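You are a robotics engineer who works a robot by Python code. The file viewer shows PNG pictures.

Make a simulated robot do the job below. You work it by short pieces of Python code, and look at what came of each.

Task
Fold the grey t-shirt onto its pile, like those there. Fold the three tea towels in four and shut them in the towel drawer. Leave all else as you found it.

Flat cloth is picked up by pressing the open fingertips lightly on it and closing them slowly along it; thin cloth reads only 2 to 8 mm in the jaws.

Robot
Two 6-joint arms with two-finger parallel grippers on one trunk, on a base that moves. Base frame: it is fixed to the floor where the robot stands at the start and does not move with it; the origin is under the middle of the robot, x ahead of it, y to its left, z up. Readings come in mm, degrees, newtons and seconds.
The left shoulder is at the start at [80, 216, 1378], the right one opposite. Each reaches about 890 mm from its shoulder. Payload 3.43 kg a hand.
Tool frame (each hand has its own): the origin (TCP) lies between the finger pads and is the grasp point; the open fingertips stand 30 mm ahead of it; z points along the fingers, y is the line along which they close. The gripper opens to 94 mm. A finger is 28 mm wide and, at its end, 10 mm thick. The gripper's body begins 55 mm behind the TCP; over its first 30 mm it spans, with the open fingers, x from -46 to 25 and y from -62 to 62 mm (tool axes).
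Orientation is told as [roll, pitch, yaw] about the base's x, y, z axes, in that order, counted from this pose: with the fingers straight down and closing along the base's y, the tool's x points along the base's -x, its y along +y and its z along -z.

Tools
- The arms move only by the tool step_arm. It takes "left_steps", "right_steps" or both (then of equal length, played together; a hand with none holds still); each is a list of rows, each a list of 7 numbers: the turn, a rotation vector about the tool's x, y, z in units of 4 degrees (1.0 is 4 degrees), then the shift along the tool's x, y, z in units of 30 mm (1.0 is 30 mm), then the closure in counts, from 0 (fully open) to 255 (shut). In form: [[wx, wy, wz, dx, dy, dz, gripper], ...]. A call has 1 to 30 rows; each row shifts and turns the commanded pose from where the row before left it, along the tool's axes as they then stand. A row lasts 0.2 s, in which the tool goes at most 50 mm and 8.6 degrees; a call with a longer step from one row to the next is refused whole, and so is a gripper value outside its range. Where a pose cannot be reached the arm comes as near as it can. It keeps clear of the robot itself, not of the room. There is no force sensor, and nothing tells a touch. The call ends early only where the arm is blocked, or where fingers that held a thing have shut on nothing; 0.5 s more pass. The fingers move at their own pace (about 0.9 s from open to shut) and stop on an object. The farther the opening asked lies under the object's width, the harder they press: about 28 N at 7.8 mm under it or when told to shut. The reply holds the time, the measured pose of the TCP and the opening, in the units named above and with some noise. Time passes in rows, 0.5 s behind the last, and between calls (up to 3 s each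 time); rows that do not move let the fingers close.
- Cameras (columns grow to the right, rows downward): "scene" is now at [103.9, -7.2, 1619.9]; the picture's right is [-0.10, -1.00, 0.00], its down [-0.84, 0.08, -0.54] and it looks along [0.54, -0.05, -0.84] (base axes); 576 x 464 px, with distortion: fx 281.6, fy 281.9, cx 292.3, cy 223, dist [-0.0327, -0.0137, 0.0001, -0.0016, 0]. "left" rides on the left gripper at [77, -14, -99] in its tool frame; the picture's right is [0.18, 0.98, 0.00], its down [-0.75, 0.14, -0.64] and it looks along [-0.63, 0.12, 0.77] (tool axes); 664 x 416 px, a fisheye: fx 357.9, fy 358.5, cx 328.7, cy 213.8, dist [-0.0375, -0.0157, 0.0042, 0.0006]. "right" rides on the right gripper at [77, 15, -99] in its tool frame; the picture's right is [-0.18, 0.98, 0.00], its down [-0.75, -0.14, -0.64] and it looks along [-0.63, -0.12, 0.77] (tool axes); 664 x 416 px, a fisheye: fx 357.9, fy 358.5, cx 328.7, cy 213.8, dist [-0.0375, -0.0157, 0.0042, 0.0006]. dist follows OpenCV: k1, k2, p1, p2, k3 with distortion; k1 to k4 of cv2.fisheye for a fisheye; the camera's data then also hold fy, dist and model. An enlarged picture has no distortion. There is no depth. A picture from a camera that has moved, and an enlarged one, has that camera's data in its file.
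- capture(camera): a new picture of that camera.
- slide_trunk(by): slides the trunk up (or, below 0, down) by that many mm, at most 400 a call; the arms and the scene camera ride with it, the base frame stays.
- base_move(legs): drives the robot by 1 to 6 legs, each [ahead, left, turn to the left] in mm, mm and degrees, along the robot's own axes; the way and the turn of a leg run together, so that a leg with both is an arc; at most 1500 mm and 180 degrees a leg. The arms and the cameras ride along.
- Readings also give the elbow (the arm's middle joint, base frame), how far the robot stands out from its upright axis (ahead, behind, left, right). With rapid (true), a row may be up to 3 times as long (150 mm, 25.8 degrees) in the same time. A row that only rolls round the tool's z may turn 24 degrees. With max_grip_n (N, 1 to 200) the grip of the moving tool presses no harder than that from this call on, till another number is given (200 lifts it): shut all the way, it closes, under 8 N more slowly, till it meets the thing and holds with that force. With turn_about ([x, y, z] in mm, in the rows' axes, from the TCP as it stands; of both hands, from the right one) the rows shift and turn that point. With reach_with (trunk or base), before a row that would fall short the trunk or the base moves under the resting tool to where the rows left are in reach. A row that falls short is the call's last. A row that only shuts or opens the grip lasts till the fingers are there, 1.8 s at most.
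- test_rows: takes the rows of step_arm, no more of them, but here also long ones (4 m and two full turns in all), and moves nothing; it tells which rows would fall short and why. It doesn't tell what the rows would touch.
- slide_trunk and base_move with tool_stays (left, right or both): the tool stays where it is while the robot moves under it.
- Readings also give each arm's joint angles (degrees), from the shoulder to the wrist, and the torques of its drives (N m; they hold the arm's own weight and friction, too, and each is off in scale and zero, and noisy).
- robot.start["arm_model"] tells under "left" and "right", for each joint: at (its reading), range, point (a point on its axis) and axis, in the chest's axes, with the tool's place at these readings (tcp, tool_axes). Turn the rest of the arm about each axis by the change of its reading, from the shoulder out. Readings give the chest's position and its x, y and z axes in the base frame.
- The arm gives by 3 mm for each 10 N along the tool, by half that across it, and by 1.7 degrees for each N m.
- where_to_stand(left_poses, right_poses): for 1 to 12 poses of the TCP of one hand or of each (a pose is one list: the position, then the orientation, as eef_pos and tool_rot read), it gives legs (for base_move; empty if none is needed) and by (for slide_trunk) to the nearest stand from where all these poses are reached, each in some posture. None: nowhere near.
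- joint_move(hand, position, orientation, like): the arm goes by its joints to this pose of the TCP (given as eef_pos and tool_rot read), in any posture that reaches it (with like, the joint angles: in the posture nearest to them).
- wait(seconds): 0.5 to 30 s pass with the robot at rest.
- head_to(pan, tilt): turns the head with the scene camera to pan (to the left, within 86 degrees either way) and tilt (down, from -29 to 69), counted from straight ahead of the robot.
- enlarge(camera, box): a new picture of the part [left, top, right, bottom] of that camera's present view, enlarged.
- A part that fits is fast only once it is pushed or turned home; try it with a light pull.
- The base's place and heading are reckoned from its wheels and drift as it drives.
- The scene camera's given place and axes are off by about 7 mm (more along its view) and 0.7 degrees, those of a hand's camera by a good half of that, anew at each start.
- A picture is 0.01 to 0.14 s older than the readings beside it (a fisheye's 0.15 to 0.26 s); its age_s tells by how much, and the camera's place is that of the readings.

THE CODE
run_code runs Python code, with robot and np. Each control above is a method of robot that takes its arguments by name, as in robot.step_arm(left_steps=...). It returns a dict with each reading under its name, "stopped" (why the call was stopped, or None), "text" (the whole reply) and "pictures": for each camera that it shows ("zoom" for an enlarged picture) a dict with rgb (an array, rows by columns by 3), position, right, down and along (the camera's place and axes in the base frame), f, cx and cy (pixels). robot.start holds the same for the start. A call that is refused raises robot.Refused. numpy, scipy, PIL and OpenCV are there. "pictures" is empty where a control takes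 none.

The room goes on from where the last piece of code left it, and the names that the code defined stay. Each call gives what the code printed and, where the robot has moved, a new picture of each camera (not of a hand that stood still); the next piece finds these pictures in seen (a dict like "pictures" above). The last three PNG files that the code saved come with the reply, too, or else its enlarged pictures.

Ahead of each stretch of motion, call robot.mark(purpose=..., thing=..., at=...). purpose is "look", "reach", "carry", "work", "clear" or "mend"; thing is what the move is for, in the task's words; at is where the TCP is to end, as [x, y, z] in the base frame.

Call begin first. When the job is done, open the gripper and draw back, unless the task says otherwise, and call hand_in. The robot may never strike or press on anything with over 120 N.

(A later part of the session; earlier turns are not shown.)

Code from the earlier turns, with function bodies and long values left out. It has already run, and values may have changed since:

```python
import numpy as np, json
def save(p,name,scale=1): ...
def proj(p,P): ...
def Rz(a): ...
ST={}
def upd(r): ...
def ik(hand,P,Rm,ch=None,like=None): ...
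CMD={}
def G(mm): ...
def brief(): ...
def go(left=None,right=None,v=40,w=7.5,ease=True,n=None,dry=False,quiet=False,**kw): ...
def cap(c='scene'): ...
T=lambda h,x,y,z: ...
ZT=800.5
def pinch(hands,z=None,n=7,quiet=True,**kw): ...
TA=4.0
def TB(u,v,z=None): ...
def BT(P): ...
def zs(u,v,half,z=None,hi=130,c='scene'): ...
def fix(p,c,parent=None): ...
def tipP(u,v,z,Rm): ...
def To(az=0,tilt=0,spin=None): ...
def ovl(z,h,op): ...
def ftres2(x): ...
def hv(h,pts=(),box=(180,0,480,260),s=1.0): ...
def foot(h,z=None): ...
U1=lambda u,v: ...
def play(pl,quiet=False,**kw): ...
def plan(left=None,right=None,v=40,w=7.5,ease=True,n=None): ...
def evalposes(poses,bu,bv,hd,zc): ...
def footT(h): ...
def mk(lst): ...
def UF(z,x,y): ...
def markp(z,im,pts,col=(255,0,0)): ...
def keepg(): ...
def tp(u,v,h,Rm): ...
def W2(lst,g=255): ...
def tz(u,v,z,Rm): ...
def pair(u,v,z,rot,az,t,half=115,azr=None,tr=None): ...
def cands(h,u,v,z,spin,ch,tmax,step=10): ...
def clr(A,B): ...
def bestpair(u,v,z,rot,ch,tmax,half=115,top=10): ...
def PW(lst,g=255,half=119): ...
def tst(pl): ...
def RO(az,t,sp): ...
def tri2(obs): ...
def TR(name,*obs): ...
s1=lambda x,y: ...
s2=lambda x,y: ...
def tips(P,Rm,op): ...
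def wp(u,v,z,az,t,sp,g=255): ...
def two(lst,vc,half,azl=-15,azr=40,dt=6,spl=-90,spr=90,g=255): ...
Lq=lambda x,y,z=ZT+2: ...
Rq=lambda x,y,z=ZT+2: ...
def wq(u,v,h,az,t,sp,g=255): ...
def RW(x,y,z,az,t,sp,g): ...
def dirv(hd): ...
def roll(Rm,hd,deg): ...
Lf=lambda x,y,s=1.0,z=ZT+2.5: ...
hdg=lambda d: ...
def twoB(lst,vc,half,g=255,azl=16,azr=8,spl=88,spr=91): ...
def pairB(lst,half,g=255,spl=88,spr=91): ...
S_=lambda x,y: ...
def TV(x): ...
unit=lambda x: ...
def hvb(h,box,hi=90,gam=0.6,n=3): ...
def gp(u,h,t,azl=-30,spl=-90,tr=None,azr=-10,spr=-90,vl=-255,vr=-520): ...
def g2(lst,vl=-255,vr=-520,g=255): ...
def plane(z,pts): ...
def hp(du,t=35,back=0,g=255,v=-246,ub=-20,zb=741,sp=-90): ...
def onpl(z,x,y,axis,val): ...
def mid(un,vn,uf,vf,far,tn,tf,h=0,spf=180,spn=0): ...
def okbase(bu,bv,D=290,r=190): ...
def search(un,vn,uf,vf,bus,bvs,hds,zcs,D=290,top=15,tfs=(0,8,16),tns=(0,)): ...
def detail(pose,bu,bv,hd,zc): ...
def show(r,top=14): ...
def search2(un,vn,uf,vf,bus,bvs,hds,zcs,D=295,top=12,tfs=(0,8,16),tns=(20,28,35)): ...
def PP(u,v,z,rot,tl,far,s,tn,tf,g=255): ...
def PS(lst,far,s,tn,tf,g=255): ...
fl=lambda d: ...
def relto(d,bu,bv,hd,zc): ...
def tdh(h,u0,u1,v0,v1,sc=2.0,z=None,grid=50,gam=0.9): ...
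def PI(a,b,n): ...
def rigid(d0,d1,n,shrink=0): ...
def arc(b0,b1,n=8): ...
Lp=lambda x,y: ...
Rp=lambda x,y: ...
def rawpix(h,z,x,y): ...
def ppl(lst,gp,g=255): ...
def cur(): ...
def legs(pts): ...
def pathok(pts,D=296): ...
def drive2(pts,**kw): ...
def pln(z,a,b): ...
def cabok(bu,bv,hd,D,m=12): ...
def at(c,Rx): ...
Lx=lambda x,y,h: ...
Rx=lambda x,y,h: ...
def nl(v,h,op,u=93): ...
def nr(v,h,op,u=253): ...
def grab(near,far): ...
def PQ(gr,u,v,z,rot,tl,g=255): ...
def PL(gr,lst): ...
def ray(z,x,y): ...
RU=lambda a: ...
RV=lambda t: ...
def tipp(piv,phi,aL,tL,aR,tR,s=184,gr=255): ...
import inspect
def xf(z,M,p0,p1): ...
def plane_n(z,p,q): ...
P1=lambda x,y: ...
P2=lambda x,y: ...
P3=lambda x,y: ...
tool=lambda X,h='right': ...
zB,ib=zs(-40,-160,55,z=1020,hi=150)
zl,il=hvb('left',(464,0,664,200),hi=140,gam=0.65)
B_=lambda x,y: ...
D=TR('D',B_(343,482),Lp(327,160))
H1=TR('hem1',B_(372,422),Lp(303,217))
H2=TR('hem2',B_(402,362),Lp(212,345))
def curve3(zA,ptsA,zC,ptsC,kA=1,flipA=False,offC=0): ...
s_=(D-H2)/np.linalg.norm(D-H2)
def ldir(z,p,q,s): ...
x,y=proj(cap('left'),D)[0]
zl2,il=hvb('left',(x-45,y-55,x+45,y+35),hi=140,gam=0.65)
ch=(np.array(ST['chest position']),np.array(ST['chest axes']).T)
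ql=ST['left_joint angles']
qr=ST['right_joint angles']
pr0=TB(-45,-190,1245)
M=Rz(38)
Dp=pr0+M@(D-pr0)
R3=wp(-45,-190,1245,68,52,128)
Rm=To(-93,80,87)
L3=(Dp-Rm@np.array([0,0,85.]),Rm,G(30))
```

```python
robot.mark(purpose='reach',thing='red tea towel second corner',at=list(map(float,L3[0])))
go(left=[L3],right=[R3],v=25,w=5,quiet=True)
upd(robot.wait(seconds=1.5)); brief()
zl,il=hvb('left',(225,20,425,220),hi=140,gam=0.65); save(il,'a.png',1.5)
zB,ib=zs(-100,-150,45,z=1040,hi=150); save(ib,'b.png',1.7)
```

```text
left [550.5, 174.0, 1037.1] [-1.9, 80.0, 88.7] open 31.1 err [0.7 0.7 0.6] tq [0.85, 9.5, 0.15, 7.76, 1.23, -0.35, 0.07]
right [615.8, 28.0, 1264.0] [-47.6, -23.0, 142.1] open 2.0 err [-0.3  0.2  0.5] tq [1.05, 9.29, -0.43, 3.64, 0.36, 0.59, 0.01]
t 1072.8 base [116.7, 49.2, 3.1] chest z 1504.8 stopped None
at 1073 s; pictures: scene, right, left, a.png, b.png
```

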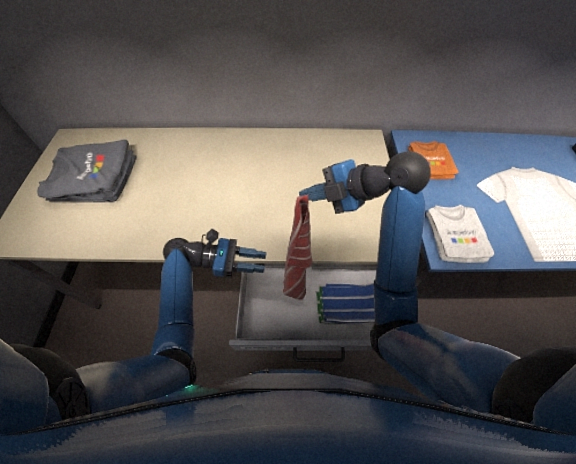

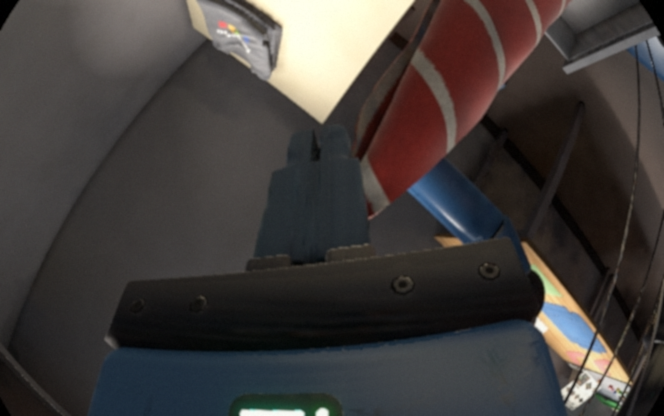

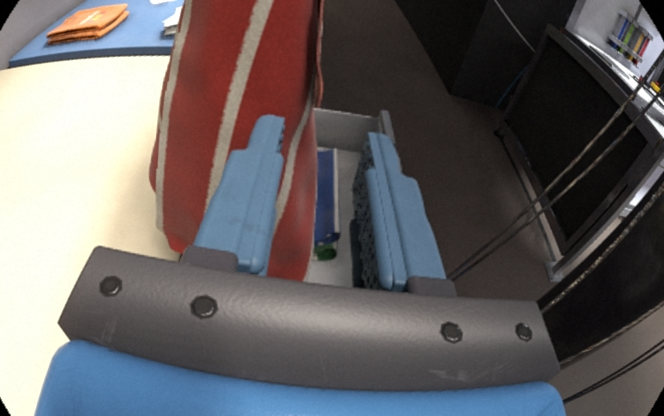

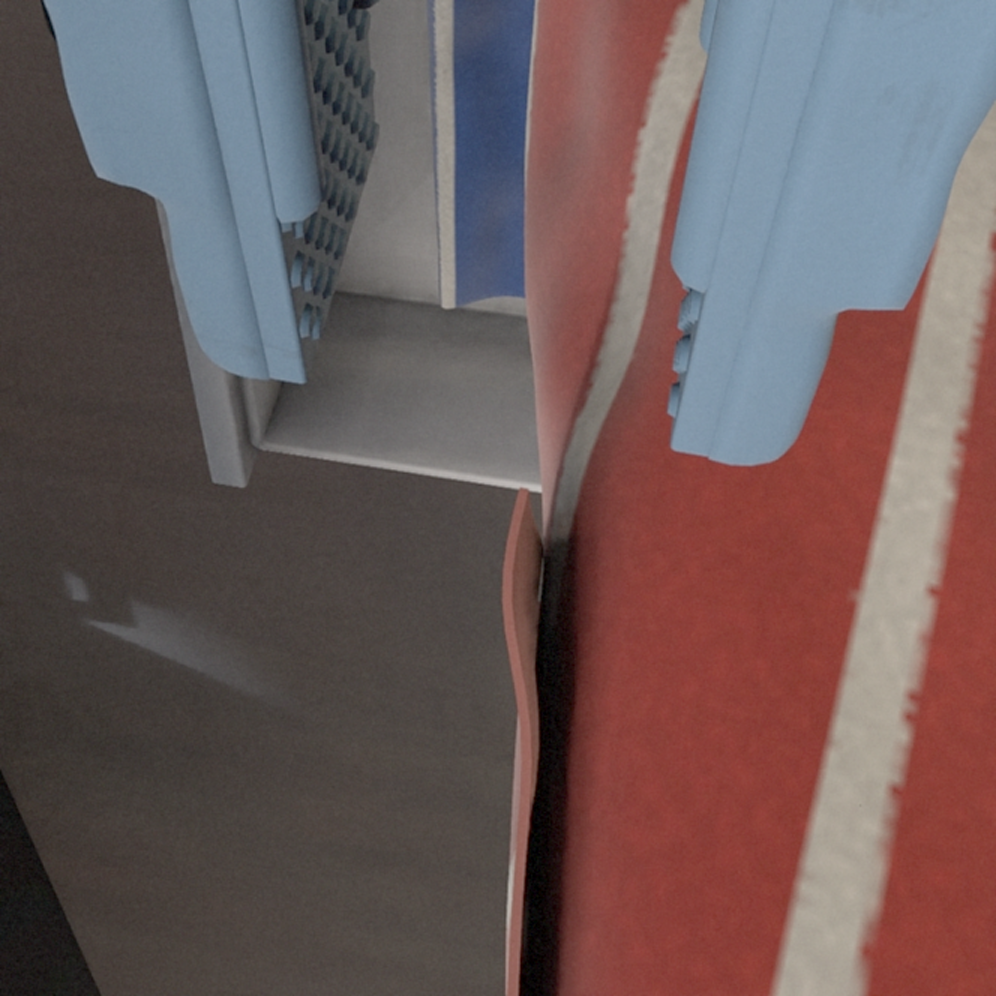

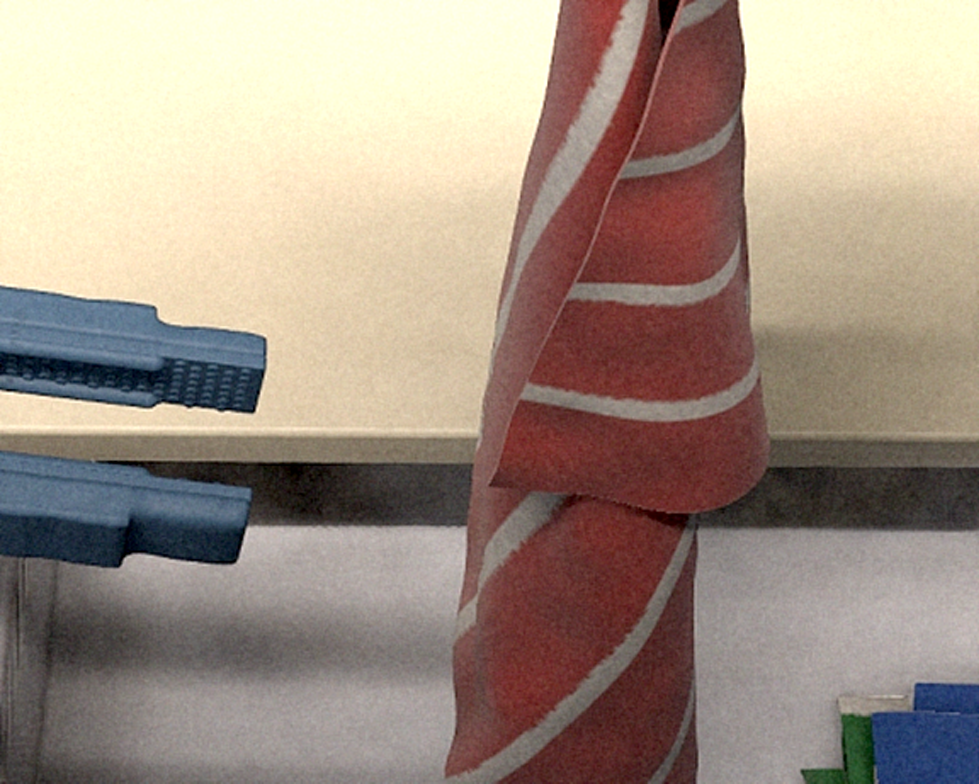

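```python
L_=lambda x,y:(zl,*UF(zl,x/1.5,y/1.5))
D=TR('D',B_(492,487),L_(525,490)); print(tool(D,'left'))
H1=TR('H1',B_(524,385),L_(515,900)); print(tool(H1,'left'),np.linalg.norm(H1-D))
# inner stripe passing under the flap
st=curve3(zB,[(540,503),(515,530),(492,560),(478,590),(462,630)],zl,[(x/1.5,y/1.5) for x,y in[(555,600),(565,510),(590,430),(620,340),(645,200),(680,50)]],1.7)
for X in st: print(tool(X,'left'))
```

```text
D [-113. -148. 1015.] [0.7 0.7]
[-6.  -1.2 88.3]
H1 [-107. -156. 1060.] [0.2 0.2]
[39.1 -8.1 88.5] 45.61234257052672
(540, 503) [-105. -160.  984.] 0.6
(515, 530) [-103. -153.  962.] 1.3
(492, 560) [-100. -147.  935.] 1.3
(478, 590) [-106. -143.  928.] 31.4
(462, 630) [-116. -138.  922.] 79.6
[-34.7 -10.3 105.4]
[-57.7 -11.8 102.3]
[-85.5 -14.1 100.2]
[-92.9  -7.7  97.7]
[-99.5   2.1  94.6]
at 1073 s; pictures: none, as the robot has not moved
```

```python
p,Rm,g=CMD['left']
for x,y in[(525,490),(510,550),(508,600),(520,680),(531,750),(520,850)]:
    o,d=ray(*L_(x,y)); ot=Rm.T@(o-p); dt=Rm.T@d; s=(88.4-ot[2])/dt[2]; print((ot+s*dt).round(1))
Pa=p+Rm@np.array([-1,9,45.]); Pb=p+Rm@np.array([-1,9,77.])
robot.mark(purpose='reach',thing='red tea towel second corner',at=list(map(float,Pb)))
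go(left=[(Pa,Rm,g),(Pb,Rm,g)],v=12,quiet=True)
zl,il=hvb('left',(225,60,425,260),hi=140,gam=0.65); save(il,'a.png',1.5)
zB,ib=zs(-100,-140,35,z=1020,hi=150); save(ib,'b.png',1.7)
```

```text
[-5.7 -1.8 88.4]
[ 2.1 -1.2 88.4]
[ 8.1 -2.  88.4]
[16.9 -4.9 88.4]
[24.1 -7.3 88.4]
[34.2 -7.7 88.4]
at 1076 s; pictures: scene, left, a.png, b.png
```

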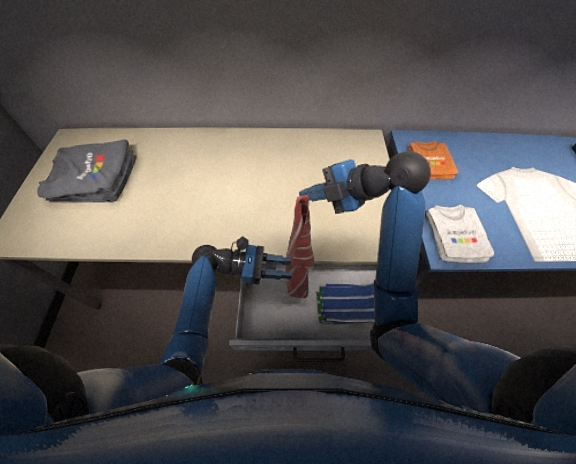

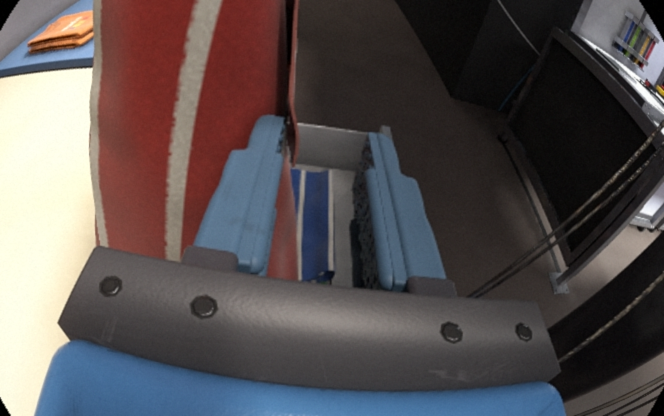

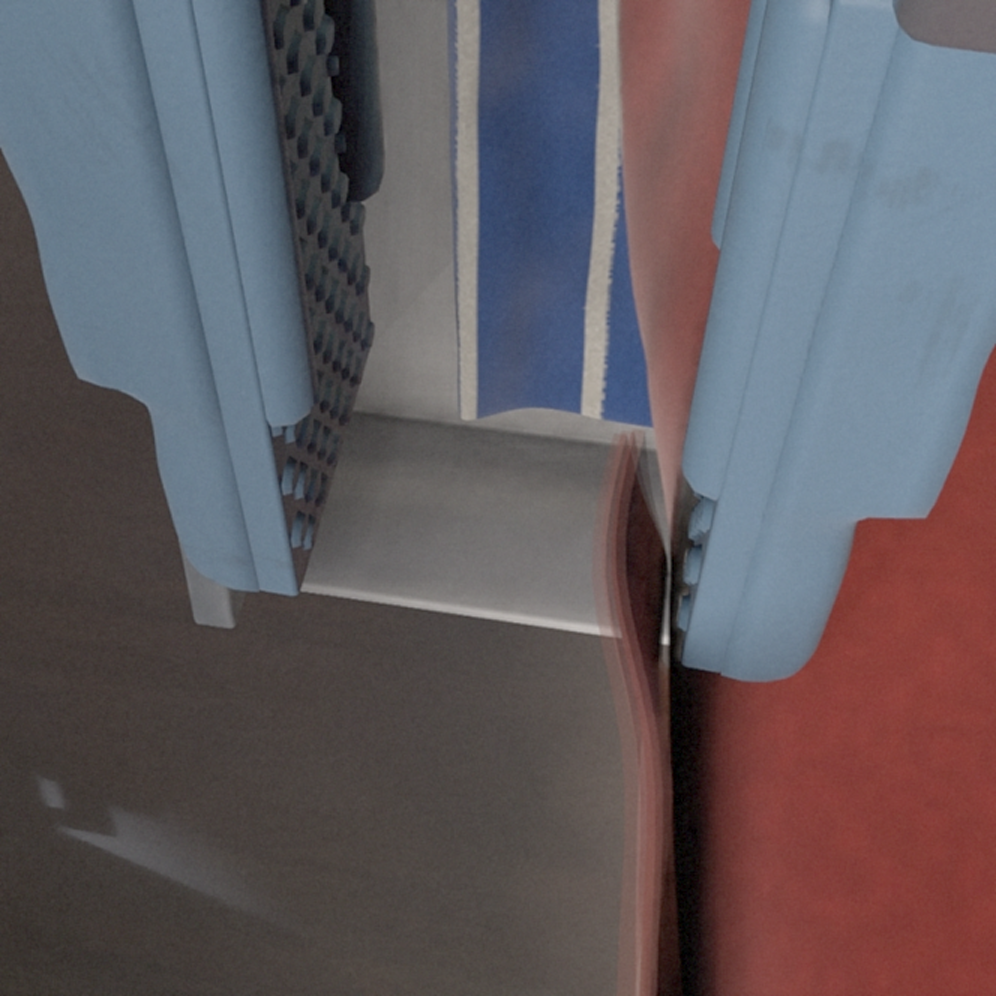

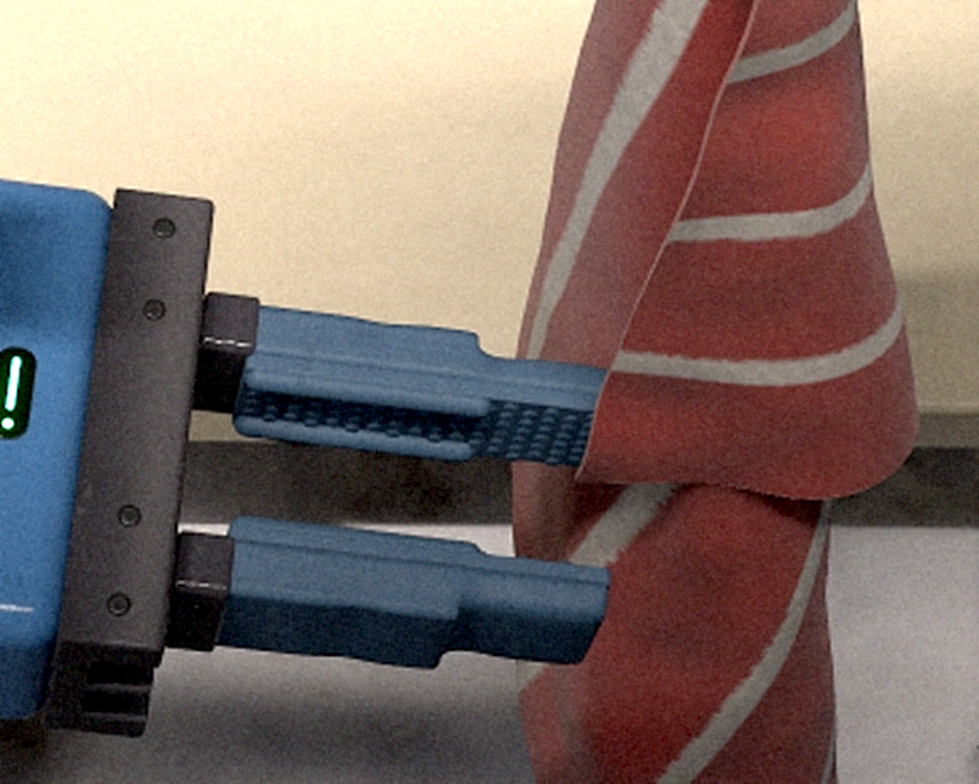

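```python
zl,il=hvb('left',(225,60,425,260),hi=140,gam=0.65); save(il,'a.png',1.5)
zB,ib=zs(-100,-140,35,z=1020,hi=150); save(ib,'b.png',1.7)
D=TR('D',B_(577,483),L_(630,435)); print(tool(D,'left'))
for q in[(14,15.5,30),(-14,15.5,30),(14,-15.5,30),(-14,-15.5,30)]:
    X=T('left',*q); print(q,(proj(zB,X)[0]*1.7).round(),(np.array(UF(zl,*proj(zl,X)[0]))*1.5).round())
```

```text
D [-115. -157. 1016.] [1. 1.]
[-2.8 -8.4 19.8]
(14, 15.5, 30) [634. 564.] [304. 606.]
(-14, 15.5, 30) [609. 616.] [379. 339.]
(14, -15.5, 30) [641. 418.] [672. 671.]
(-14, -15.5, 30) [616. 474.] [705. 390.]
at 1076 s; pictures: a.png, b.png
```

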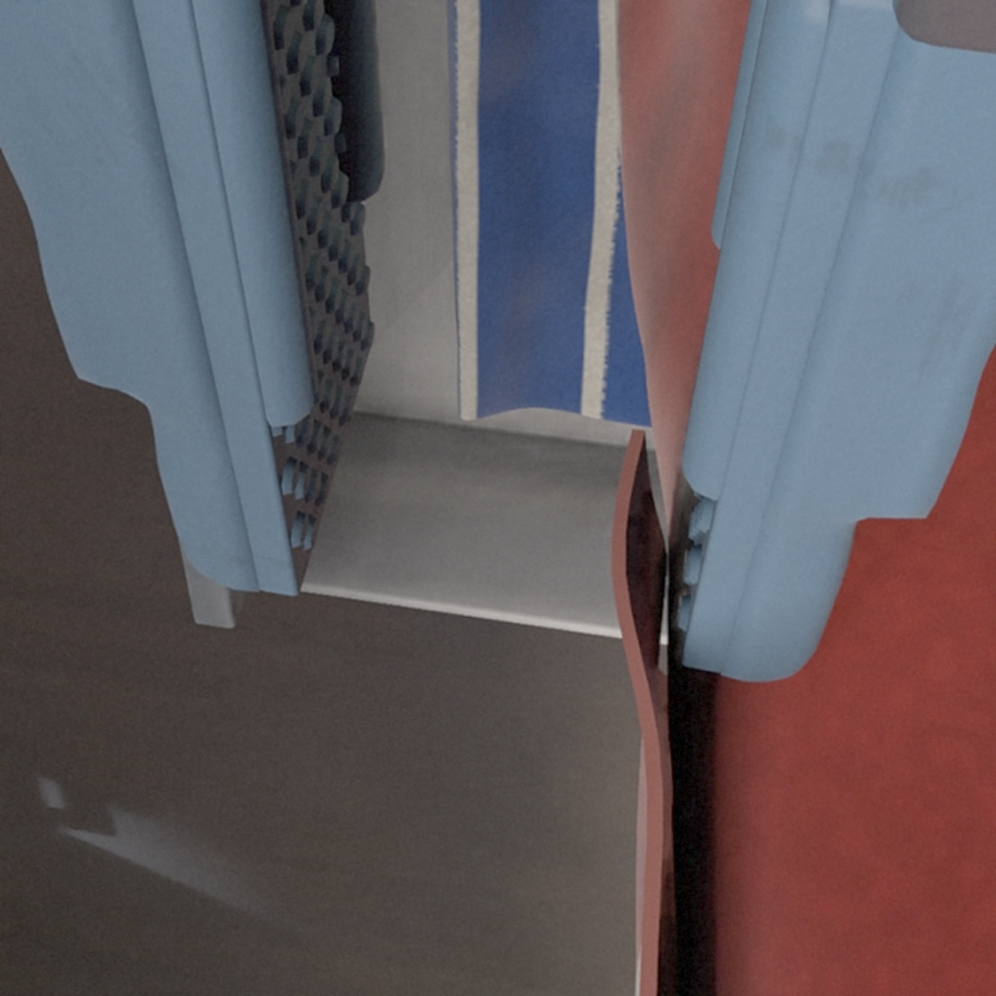

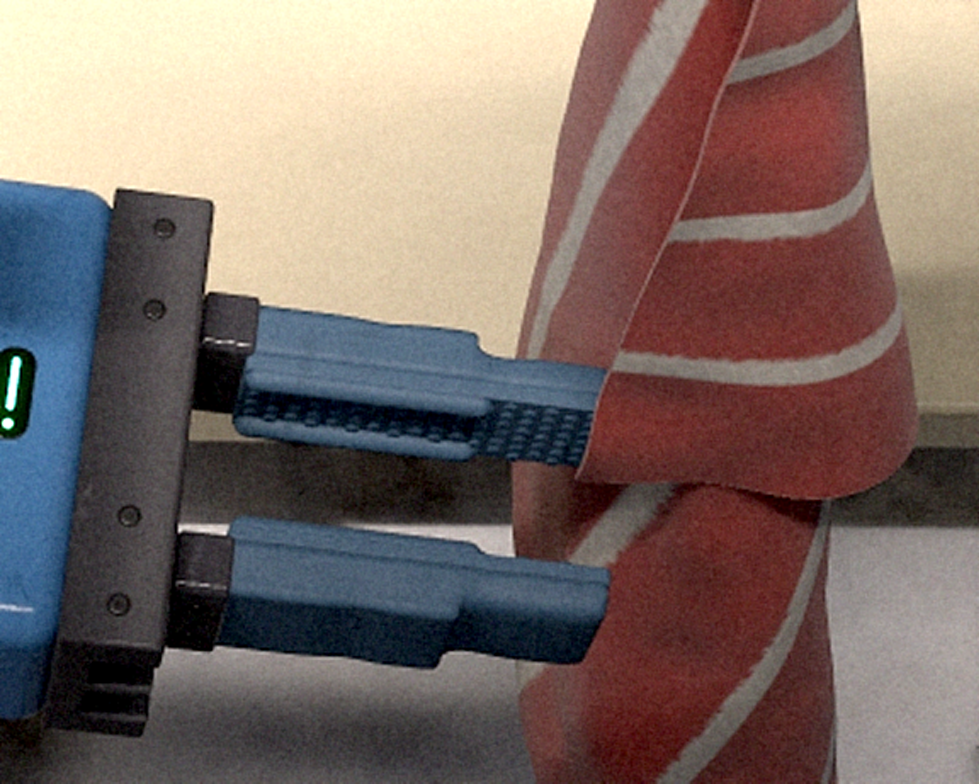

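```python
p,Rm,g=CMD['left']
Pb=p+Rm@np.array([0,7,4.])
go(left=[(Pb,Rm,g)],n=3,quiet=True)
upd(robot.wait(seconds=0.6))
zl,il=hvb('left',(225,60,425,260),hi=140,gam=0.65); save(il,'a.png',1.5)
zB,ib=zs(-100,-140,35,z=1020,hi=150); save(ib,'b.png',1.7)
```

```text
at 1078 s; pictures: scene, left, a.png, b.png
```

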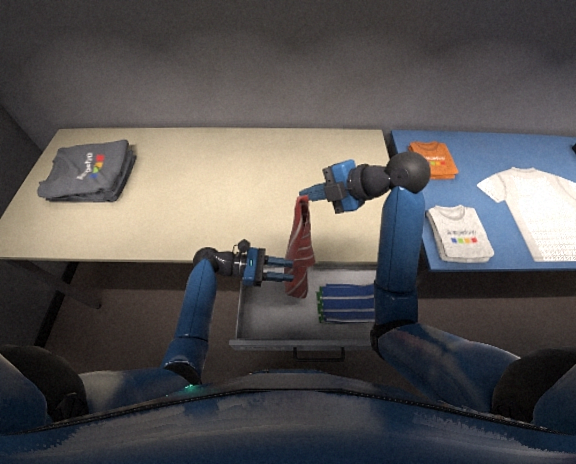

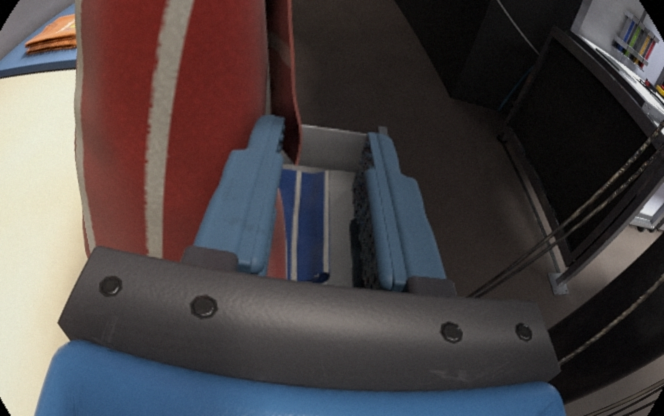

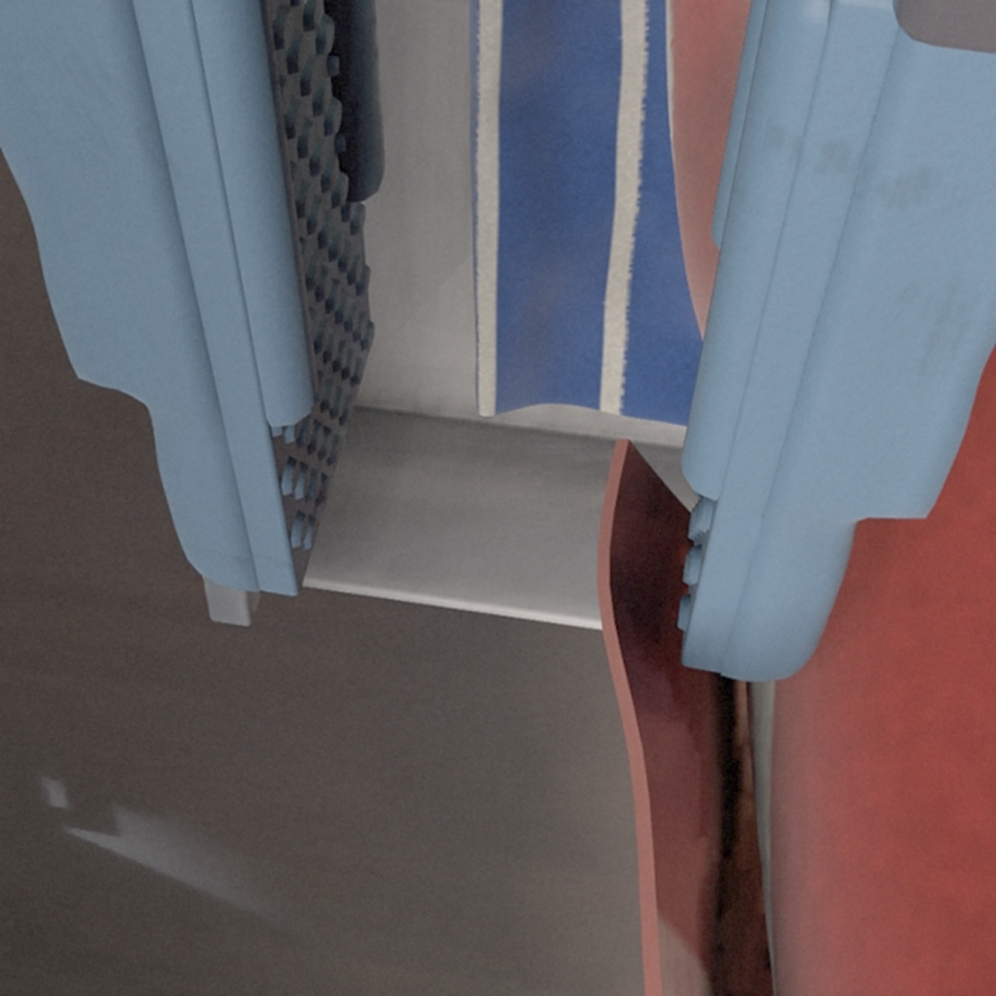

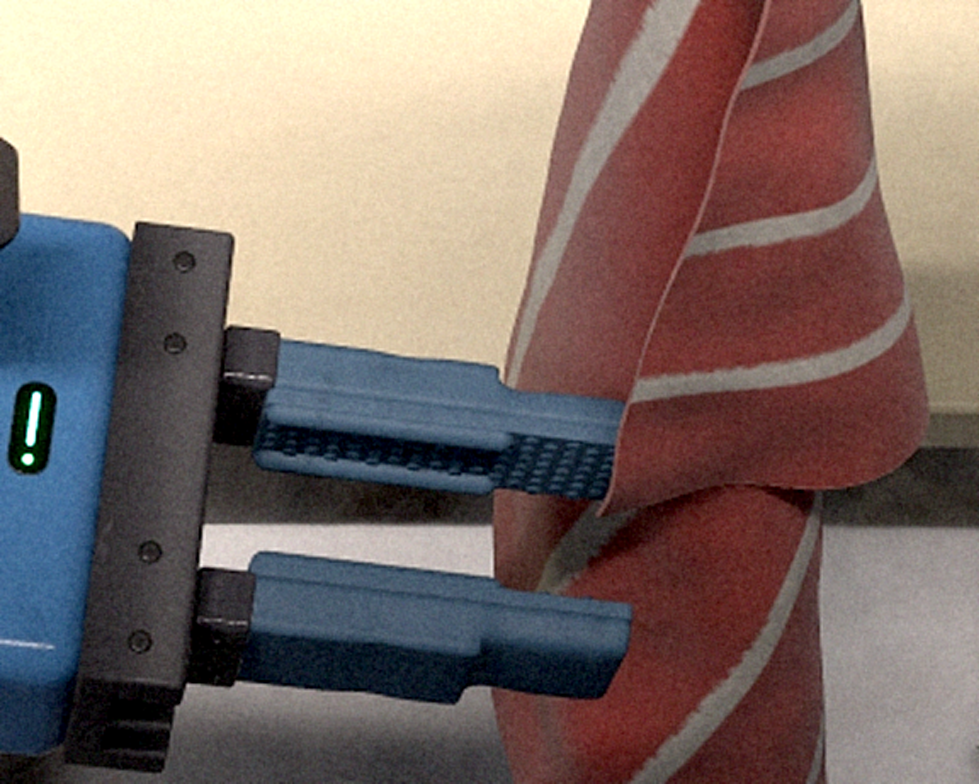

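```python
p,Rm,g=CMD['left']
Pa=p+Rm@np.array([0,-6.5,0.]); Pb=p+Rm@np.array([0,-8,15.])
pl={'left':[(p+(Pa-p)*0.5,Rm,G(25)),(Pa,Rm,G(19)),(Pa,Rm,G(19)),(Pb,Rm,G(19))]}
play(pl,quiet=True)
upd(robot.wait(seconds=0.6)); print(ST['left_opening'])
zl,il=hvb('left',(225,60,425,260),hi=140,gam=0.65); save(il,'a.png',1.5)
zB,ib=zs(-100,-150,35,z=1020,hi=150); save(ib,'b.png',1.7)
```

```text
19.3
at 1083 s; pictures: scene, left, a.png, b.png
```

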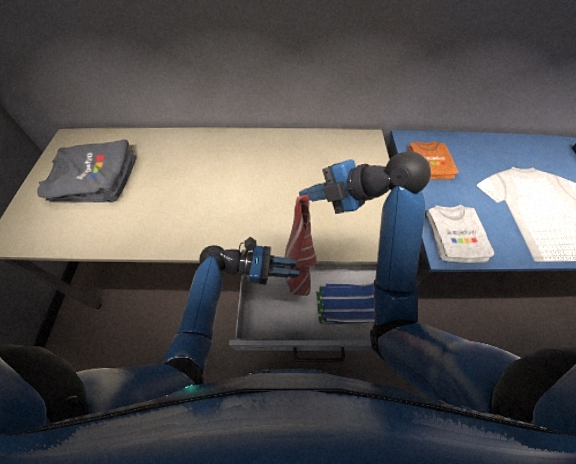

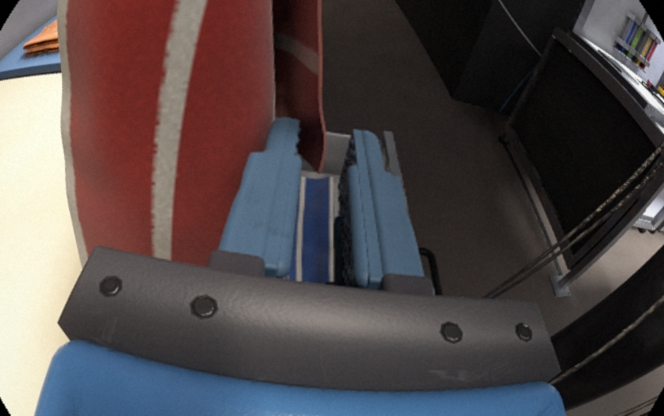

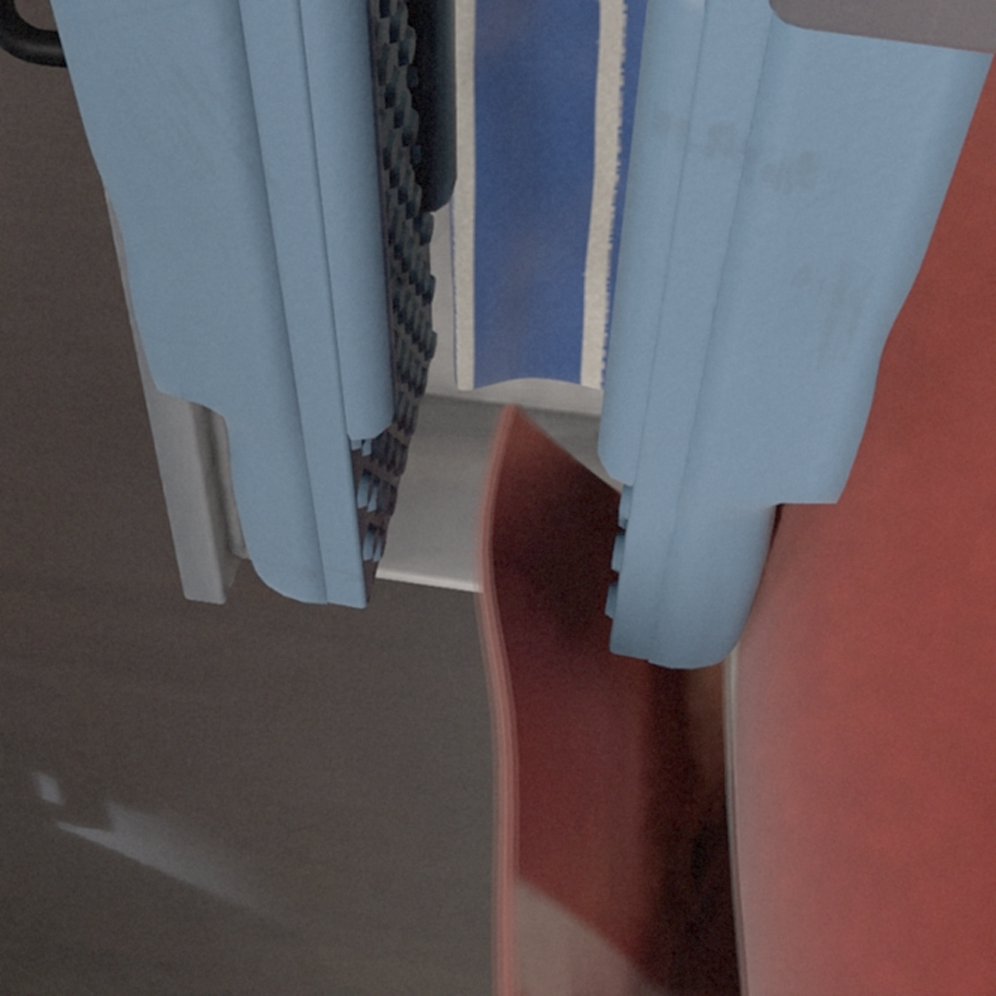

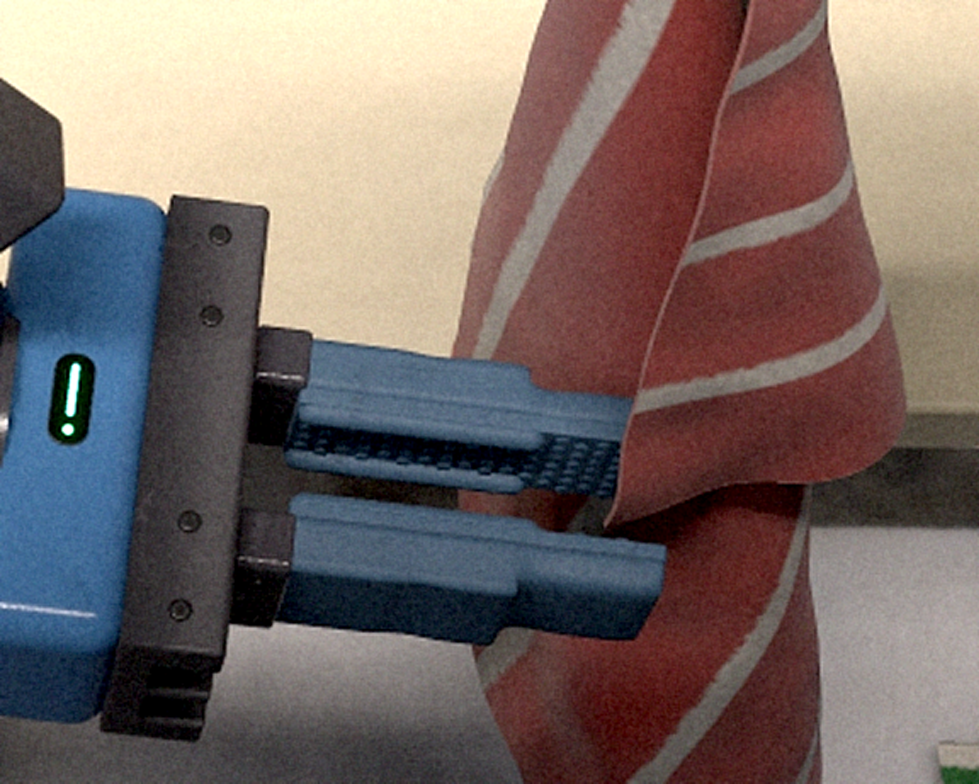

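```python
pinch(['left'],n=4)
zl,il=hvb('left',(225,60,425,260),hi=140,gam=0.65); save(il,'a.png',1.5)
zB,ib=zs(-100,-150,35,z=1020,hi=150); save(ib,'b.png',1.7)
```

```text
pinch [('left', 1.7, [543.9, 79.8, 1018.5])]
at 1085 s; pictures: scene, left, a.png, b.png
```

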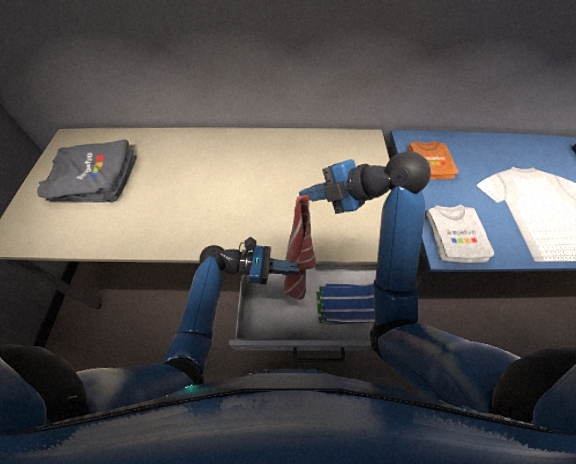

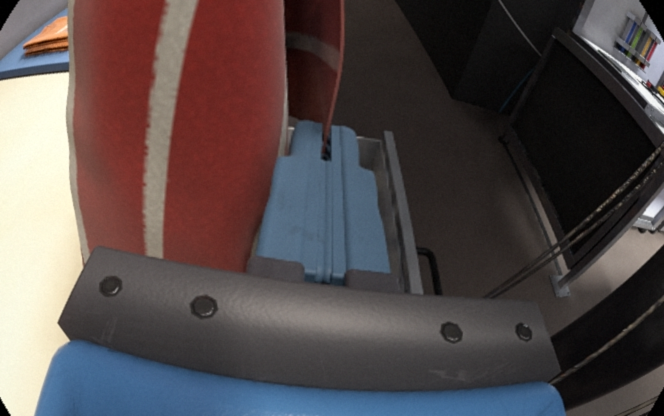

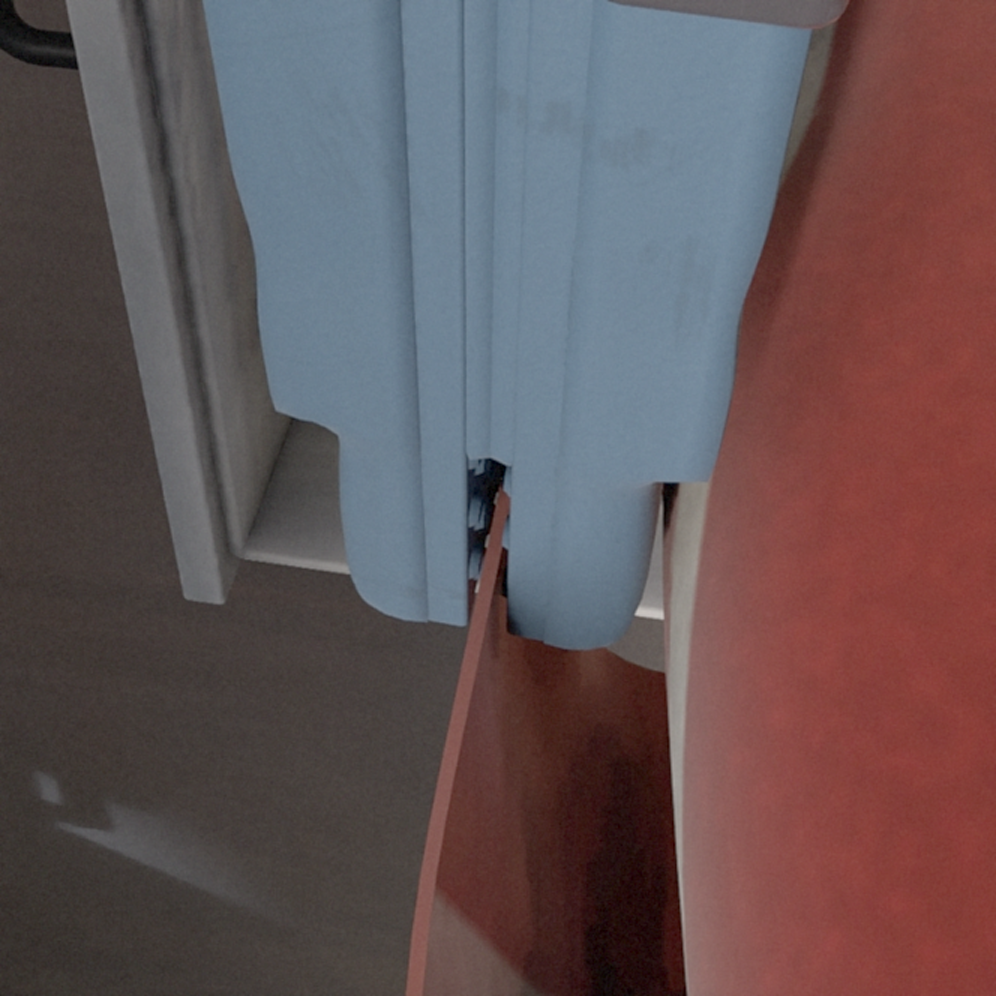

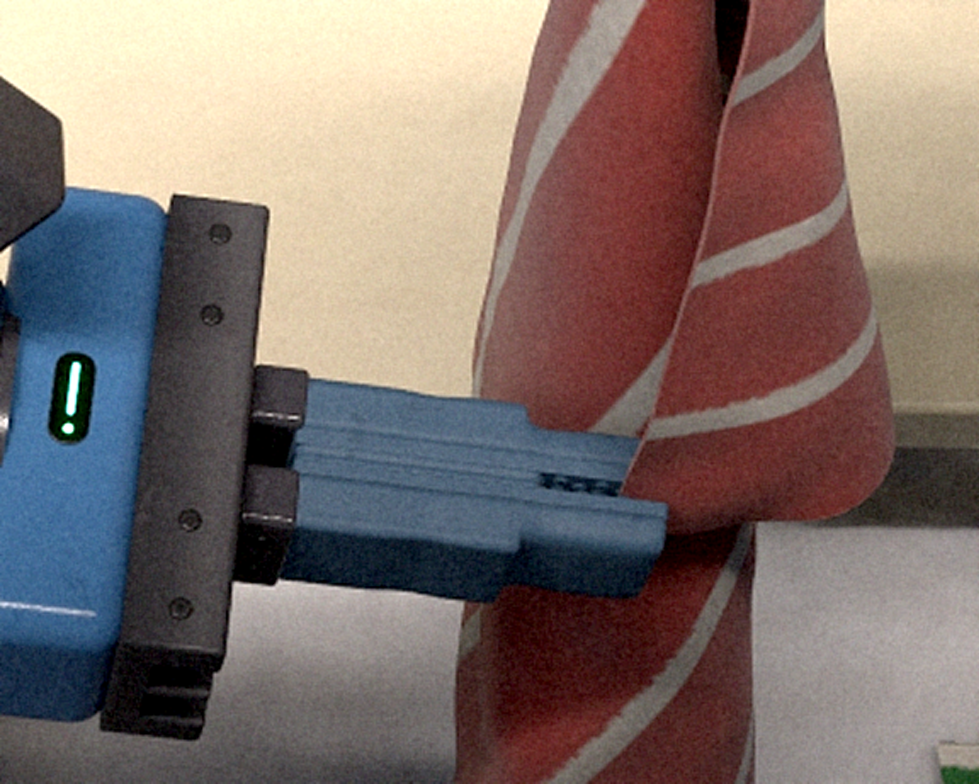

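```python
Ls=[wp(-125,-95,1075,-75,72,90),wp(-90,-40,1160,-45,60,90),wp(-45,-22,1245,-14,51,90)]
Rs=[wp(-45,-205,1245,45,52,112),wp(-45,-240,1245,15,51,97),wp(-45,-272,1245,-14,51,90)]
go(left=Ls,right=Rs,v=25,w=5.5,dry=True)
pl=plan(left=Ls,right=Rs,v=25,w=5.5)
print([round(np.linalg.norm((a[0]+a[1]@[0,0,25])-(b[0]+b[1]@[0,0,25]))) for a,b in zip(pl['left'],pl['right'])])
```

```text
left rows 18 margin 0.5 at 17 [ -8   1   0 147   4 -97 101] jump 8
right rows 18 margin 3.7 at 11 [-20   4   0 143  -4 -97 -80] jump 6
arm-arm clearance 95 at 17
left arm-table 233 at 0 hand body-table 999 at None
right arm-table 446 at 0 hand body-table 999 at None
[243, 235, 230, 226, 223, 221, 220, 220, 221, 223, 225, 226, 229, 232, 236, 242, 248, 250]
at 1085 s; pictures: none, as the robot has not moved
```

```python
Ls=[wp(-125,-90,1075,-75,72,90),wp(-85,-35,1160,-45,60,90),wp(-22,-18,1252,-14,51,90)]
Rs=[wp(-45,-205,1248,45,52,112),wp(-38,-240,1252,15,51,97),wp(-22,-272,1252,-14,51,90)]
robot.mark(purpose='work',thing='red tea towel',at=list(map(float,Ls[-1][0])))
go(left=Ls,right=Rs,v=22,w=5)
upd(robot.wait(seconds=1.0))
zB,ib=zs(-20,-145,110,z=1080,hi=150); save(ib,'b.png',1.7)
zl,il=hvb('left',(150,0,520,300),hi=140,gam=0.65)
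zr,ir=hvb('right',(150,0,520,300),hi=140,gam=0.65)
save(np.hstack([il,ir]),'a.png')
```

```text
left rows 20 margin 3.4 at 17 [ -2   0   0 144  15 -93 100] jump 7
right rows 20 margin 4.3 at 12 [-19   6   0 143  -2 -98 -80] jump 5
arm-arm clearance 99 at 19
left arm-table 231 at 0 hand body-table 999 at None
right arm-table 446 at 0 hand body-table 999 at None
left [610.6, 228.1, 1272.3] [-50.6, 10.7, 88.5] open 1.7 err [-0.7  0.5  1.4] tq [1.33, 8.21, 0.15, 6.7, 0.23, 0.95, 0.07]
right [628.4, -25.5, 1271.6] [-50.1, 10.8, 88.5] open 2.0 err [-0.7  0.3  0.7] tq [1.52, 8.08, -0.64, 3.26, -0.3, 0.75, 0.07]
t 1089.1 base [116.7, 49.2, 3.1] chest z 1504.8 stopped None
at 1092 s; pictures: scene, right, left, b.png, a.png
```

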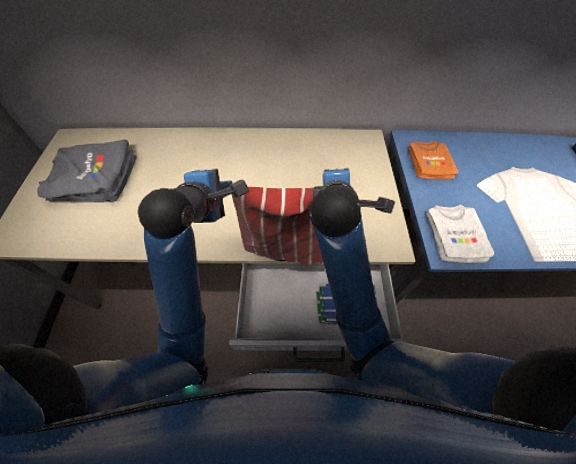

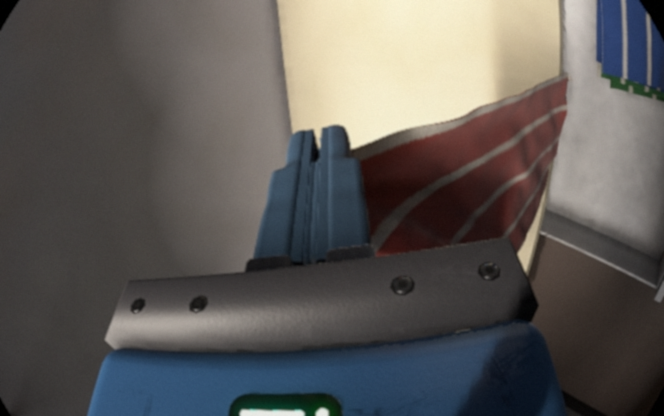

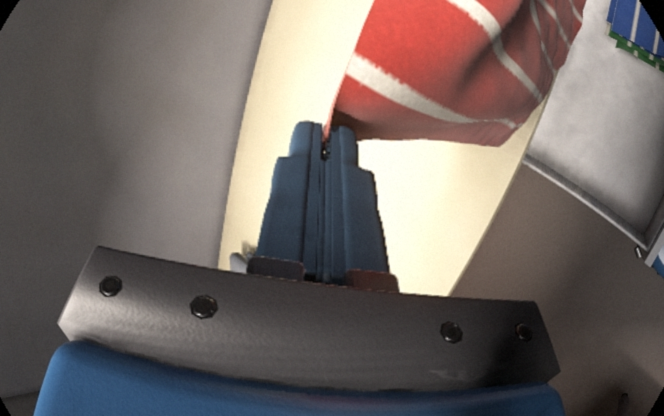

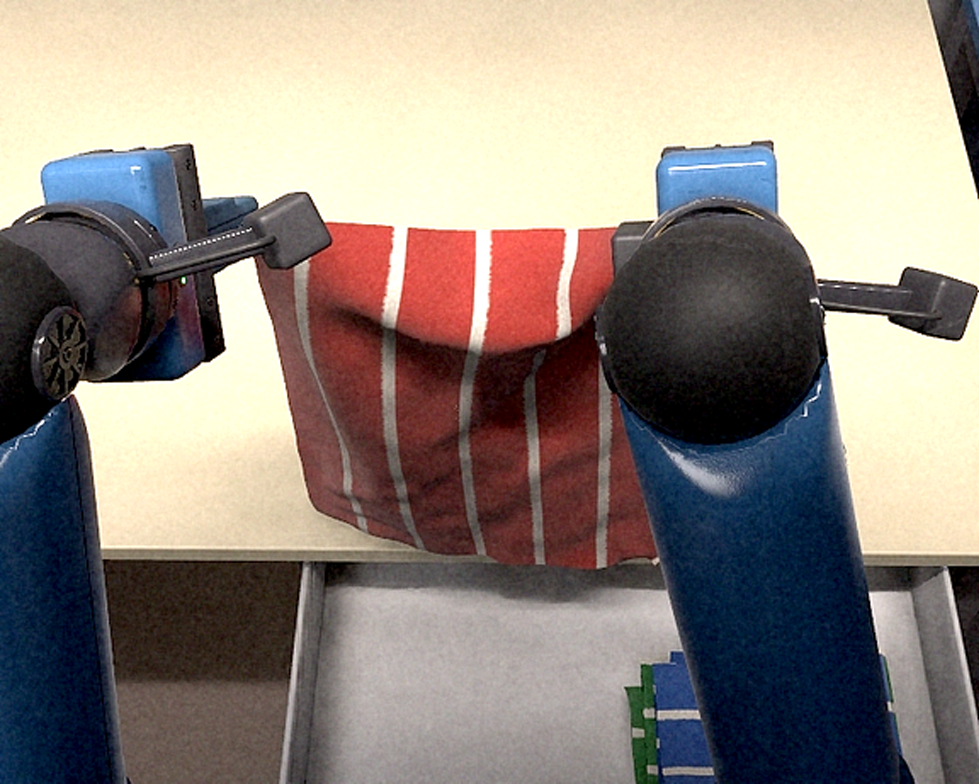

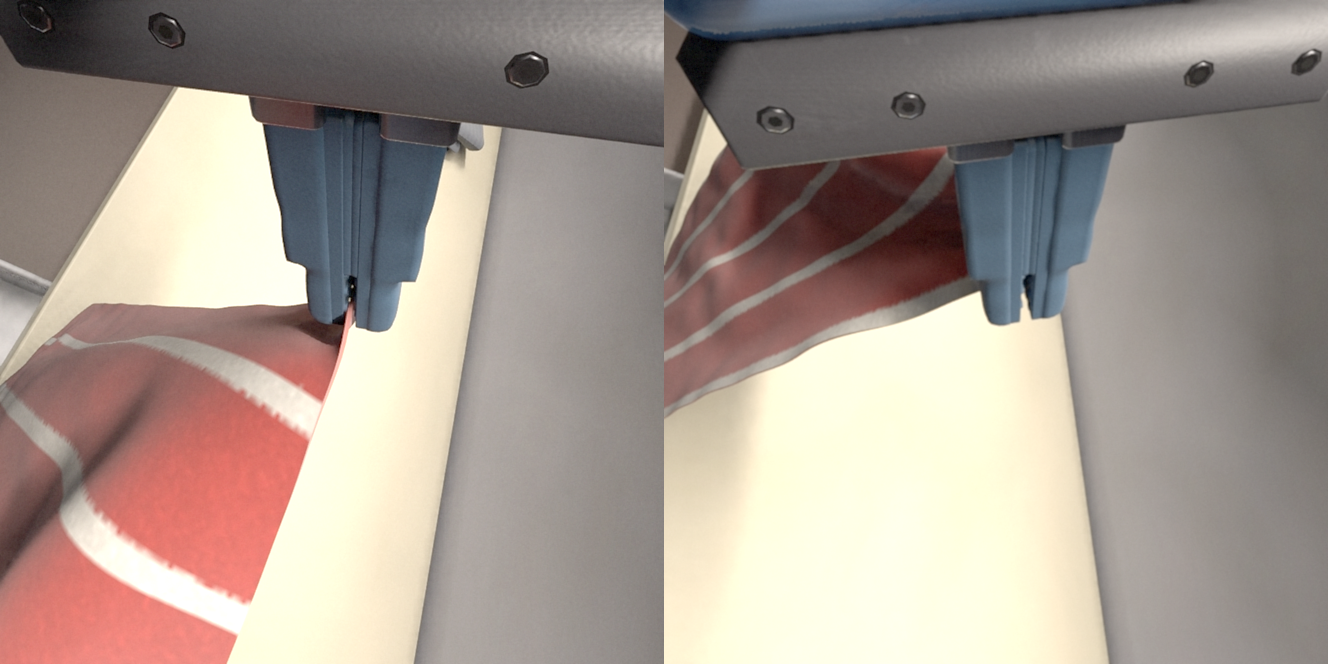

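```python
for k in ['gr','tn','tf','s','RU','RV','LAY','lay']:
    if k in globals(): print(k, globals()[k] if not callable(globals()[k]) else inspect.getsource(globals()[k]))
import time
t0=time.time(); res=[]
for vm in (-145,0,120):
  d=PP(172,vm,ZT,0,0,'left',186,24,8); d2=PP(150,vm,ZT+170,0,0,'left',186,24,8)
  for bu in (-500,-440,-380,-320):
    for dv in (100,180,260):
      for hd in (-25,-40,-55):
        if not cabok(bu,vm+dv,hd,298): continue
        for zc in (1350,1430):
            m,c=evalposes([fl(d),fl(d2)],bu,vm+dv,hd,zc); res.append((m,c,vm,bu,vm+dv,hd,zc))
print(time.time()-t0)
for vm in(-145,0,120):
    print(vm); 
    for r in sorted([r for r in res if r[2]==vm and r[1]>15],reverse=True)[:6]: print('  ',r)
```

```text
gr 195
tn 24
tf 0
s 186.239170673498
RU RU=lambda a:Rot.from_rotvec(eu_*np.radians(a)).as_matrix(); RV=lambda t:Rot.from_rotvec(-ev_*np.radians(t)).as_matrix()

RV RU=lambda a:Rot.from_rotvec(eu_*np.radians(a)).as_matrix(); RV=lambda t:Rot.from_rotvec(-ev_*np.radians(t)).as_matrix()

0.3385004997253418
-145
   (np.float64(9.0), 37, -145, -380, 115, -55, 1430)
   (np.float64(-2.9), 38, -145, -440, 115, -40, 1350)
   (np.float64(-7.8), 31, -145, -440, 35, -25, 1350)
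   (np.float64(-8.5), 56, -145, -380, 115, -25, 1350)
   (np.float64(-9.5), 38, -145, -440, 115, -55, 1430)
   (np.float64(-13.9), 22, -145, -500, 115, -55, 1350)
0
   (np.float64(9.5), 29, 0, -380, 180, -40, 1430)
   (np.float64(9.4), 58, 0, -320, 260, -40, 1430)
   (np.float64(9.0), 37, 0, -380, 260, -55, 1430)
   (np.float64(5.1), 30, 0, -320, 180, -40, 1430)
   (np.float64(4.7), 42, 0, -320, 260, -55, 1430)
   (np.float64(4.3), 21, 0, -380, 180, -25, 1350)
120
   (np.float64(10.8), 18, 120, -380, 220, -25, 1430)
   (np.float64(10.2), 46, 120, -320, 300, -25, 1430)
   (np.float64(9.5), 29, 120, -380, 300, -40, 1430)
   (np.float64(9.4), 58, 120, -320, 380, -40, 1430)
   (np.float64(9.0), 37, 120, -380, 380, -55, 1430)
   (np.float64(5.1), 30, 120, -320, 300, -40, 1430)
at 1092 s; pictures: none, as the robot has not moved
```

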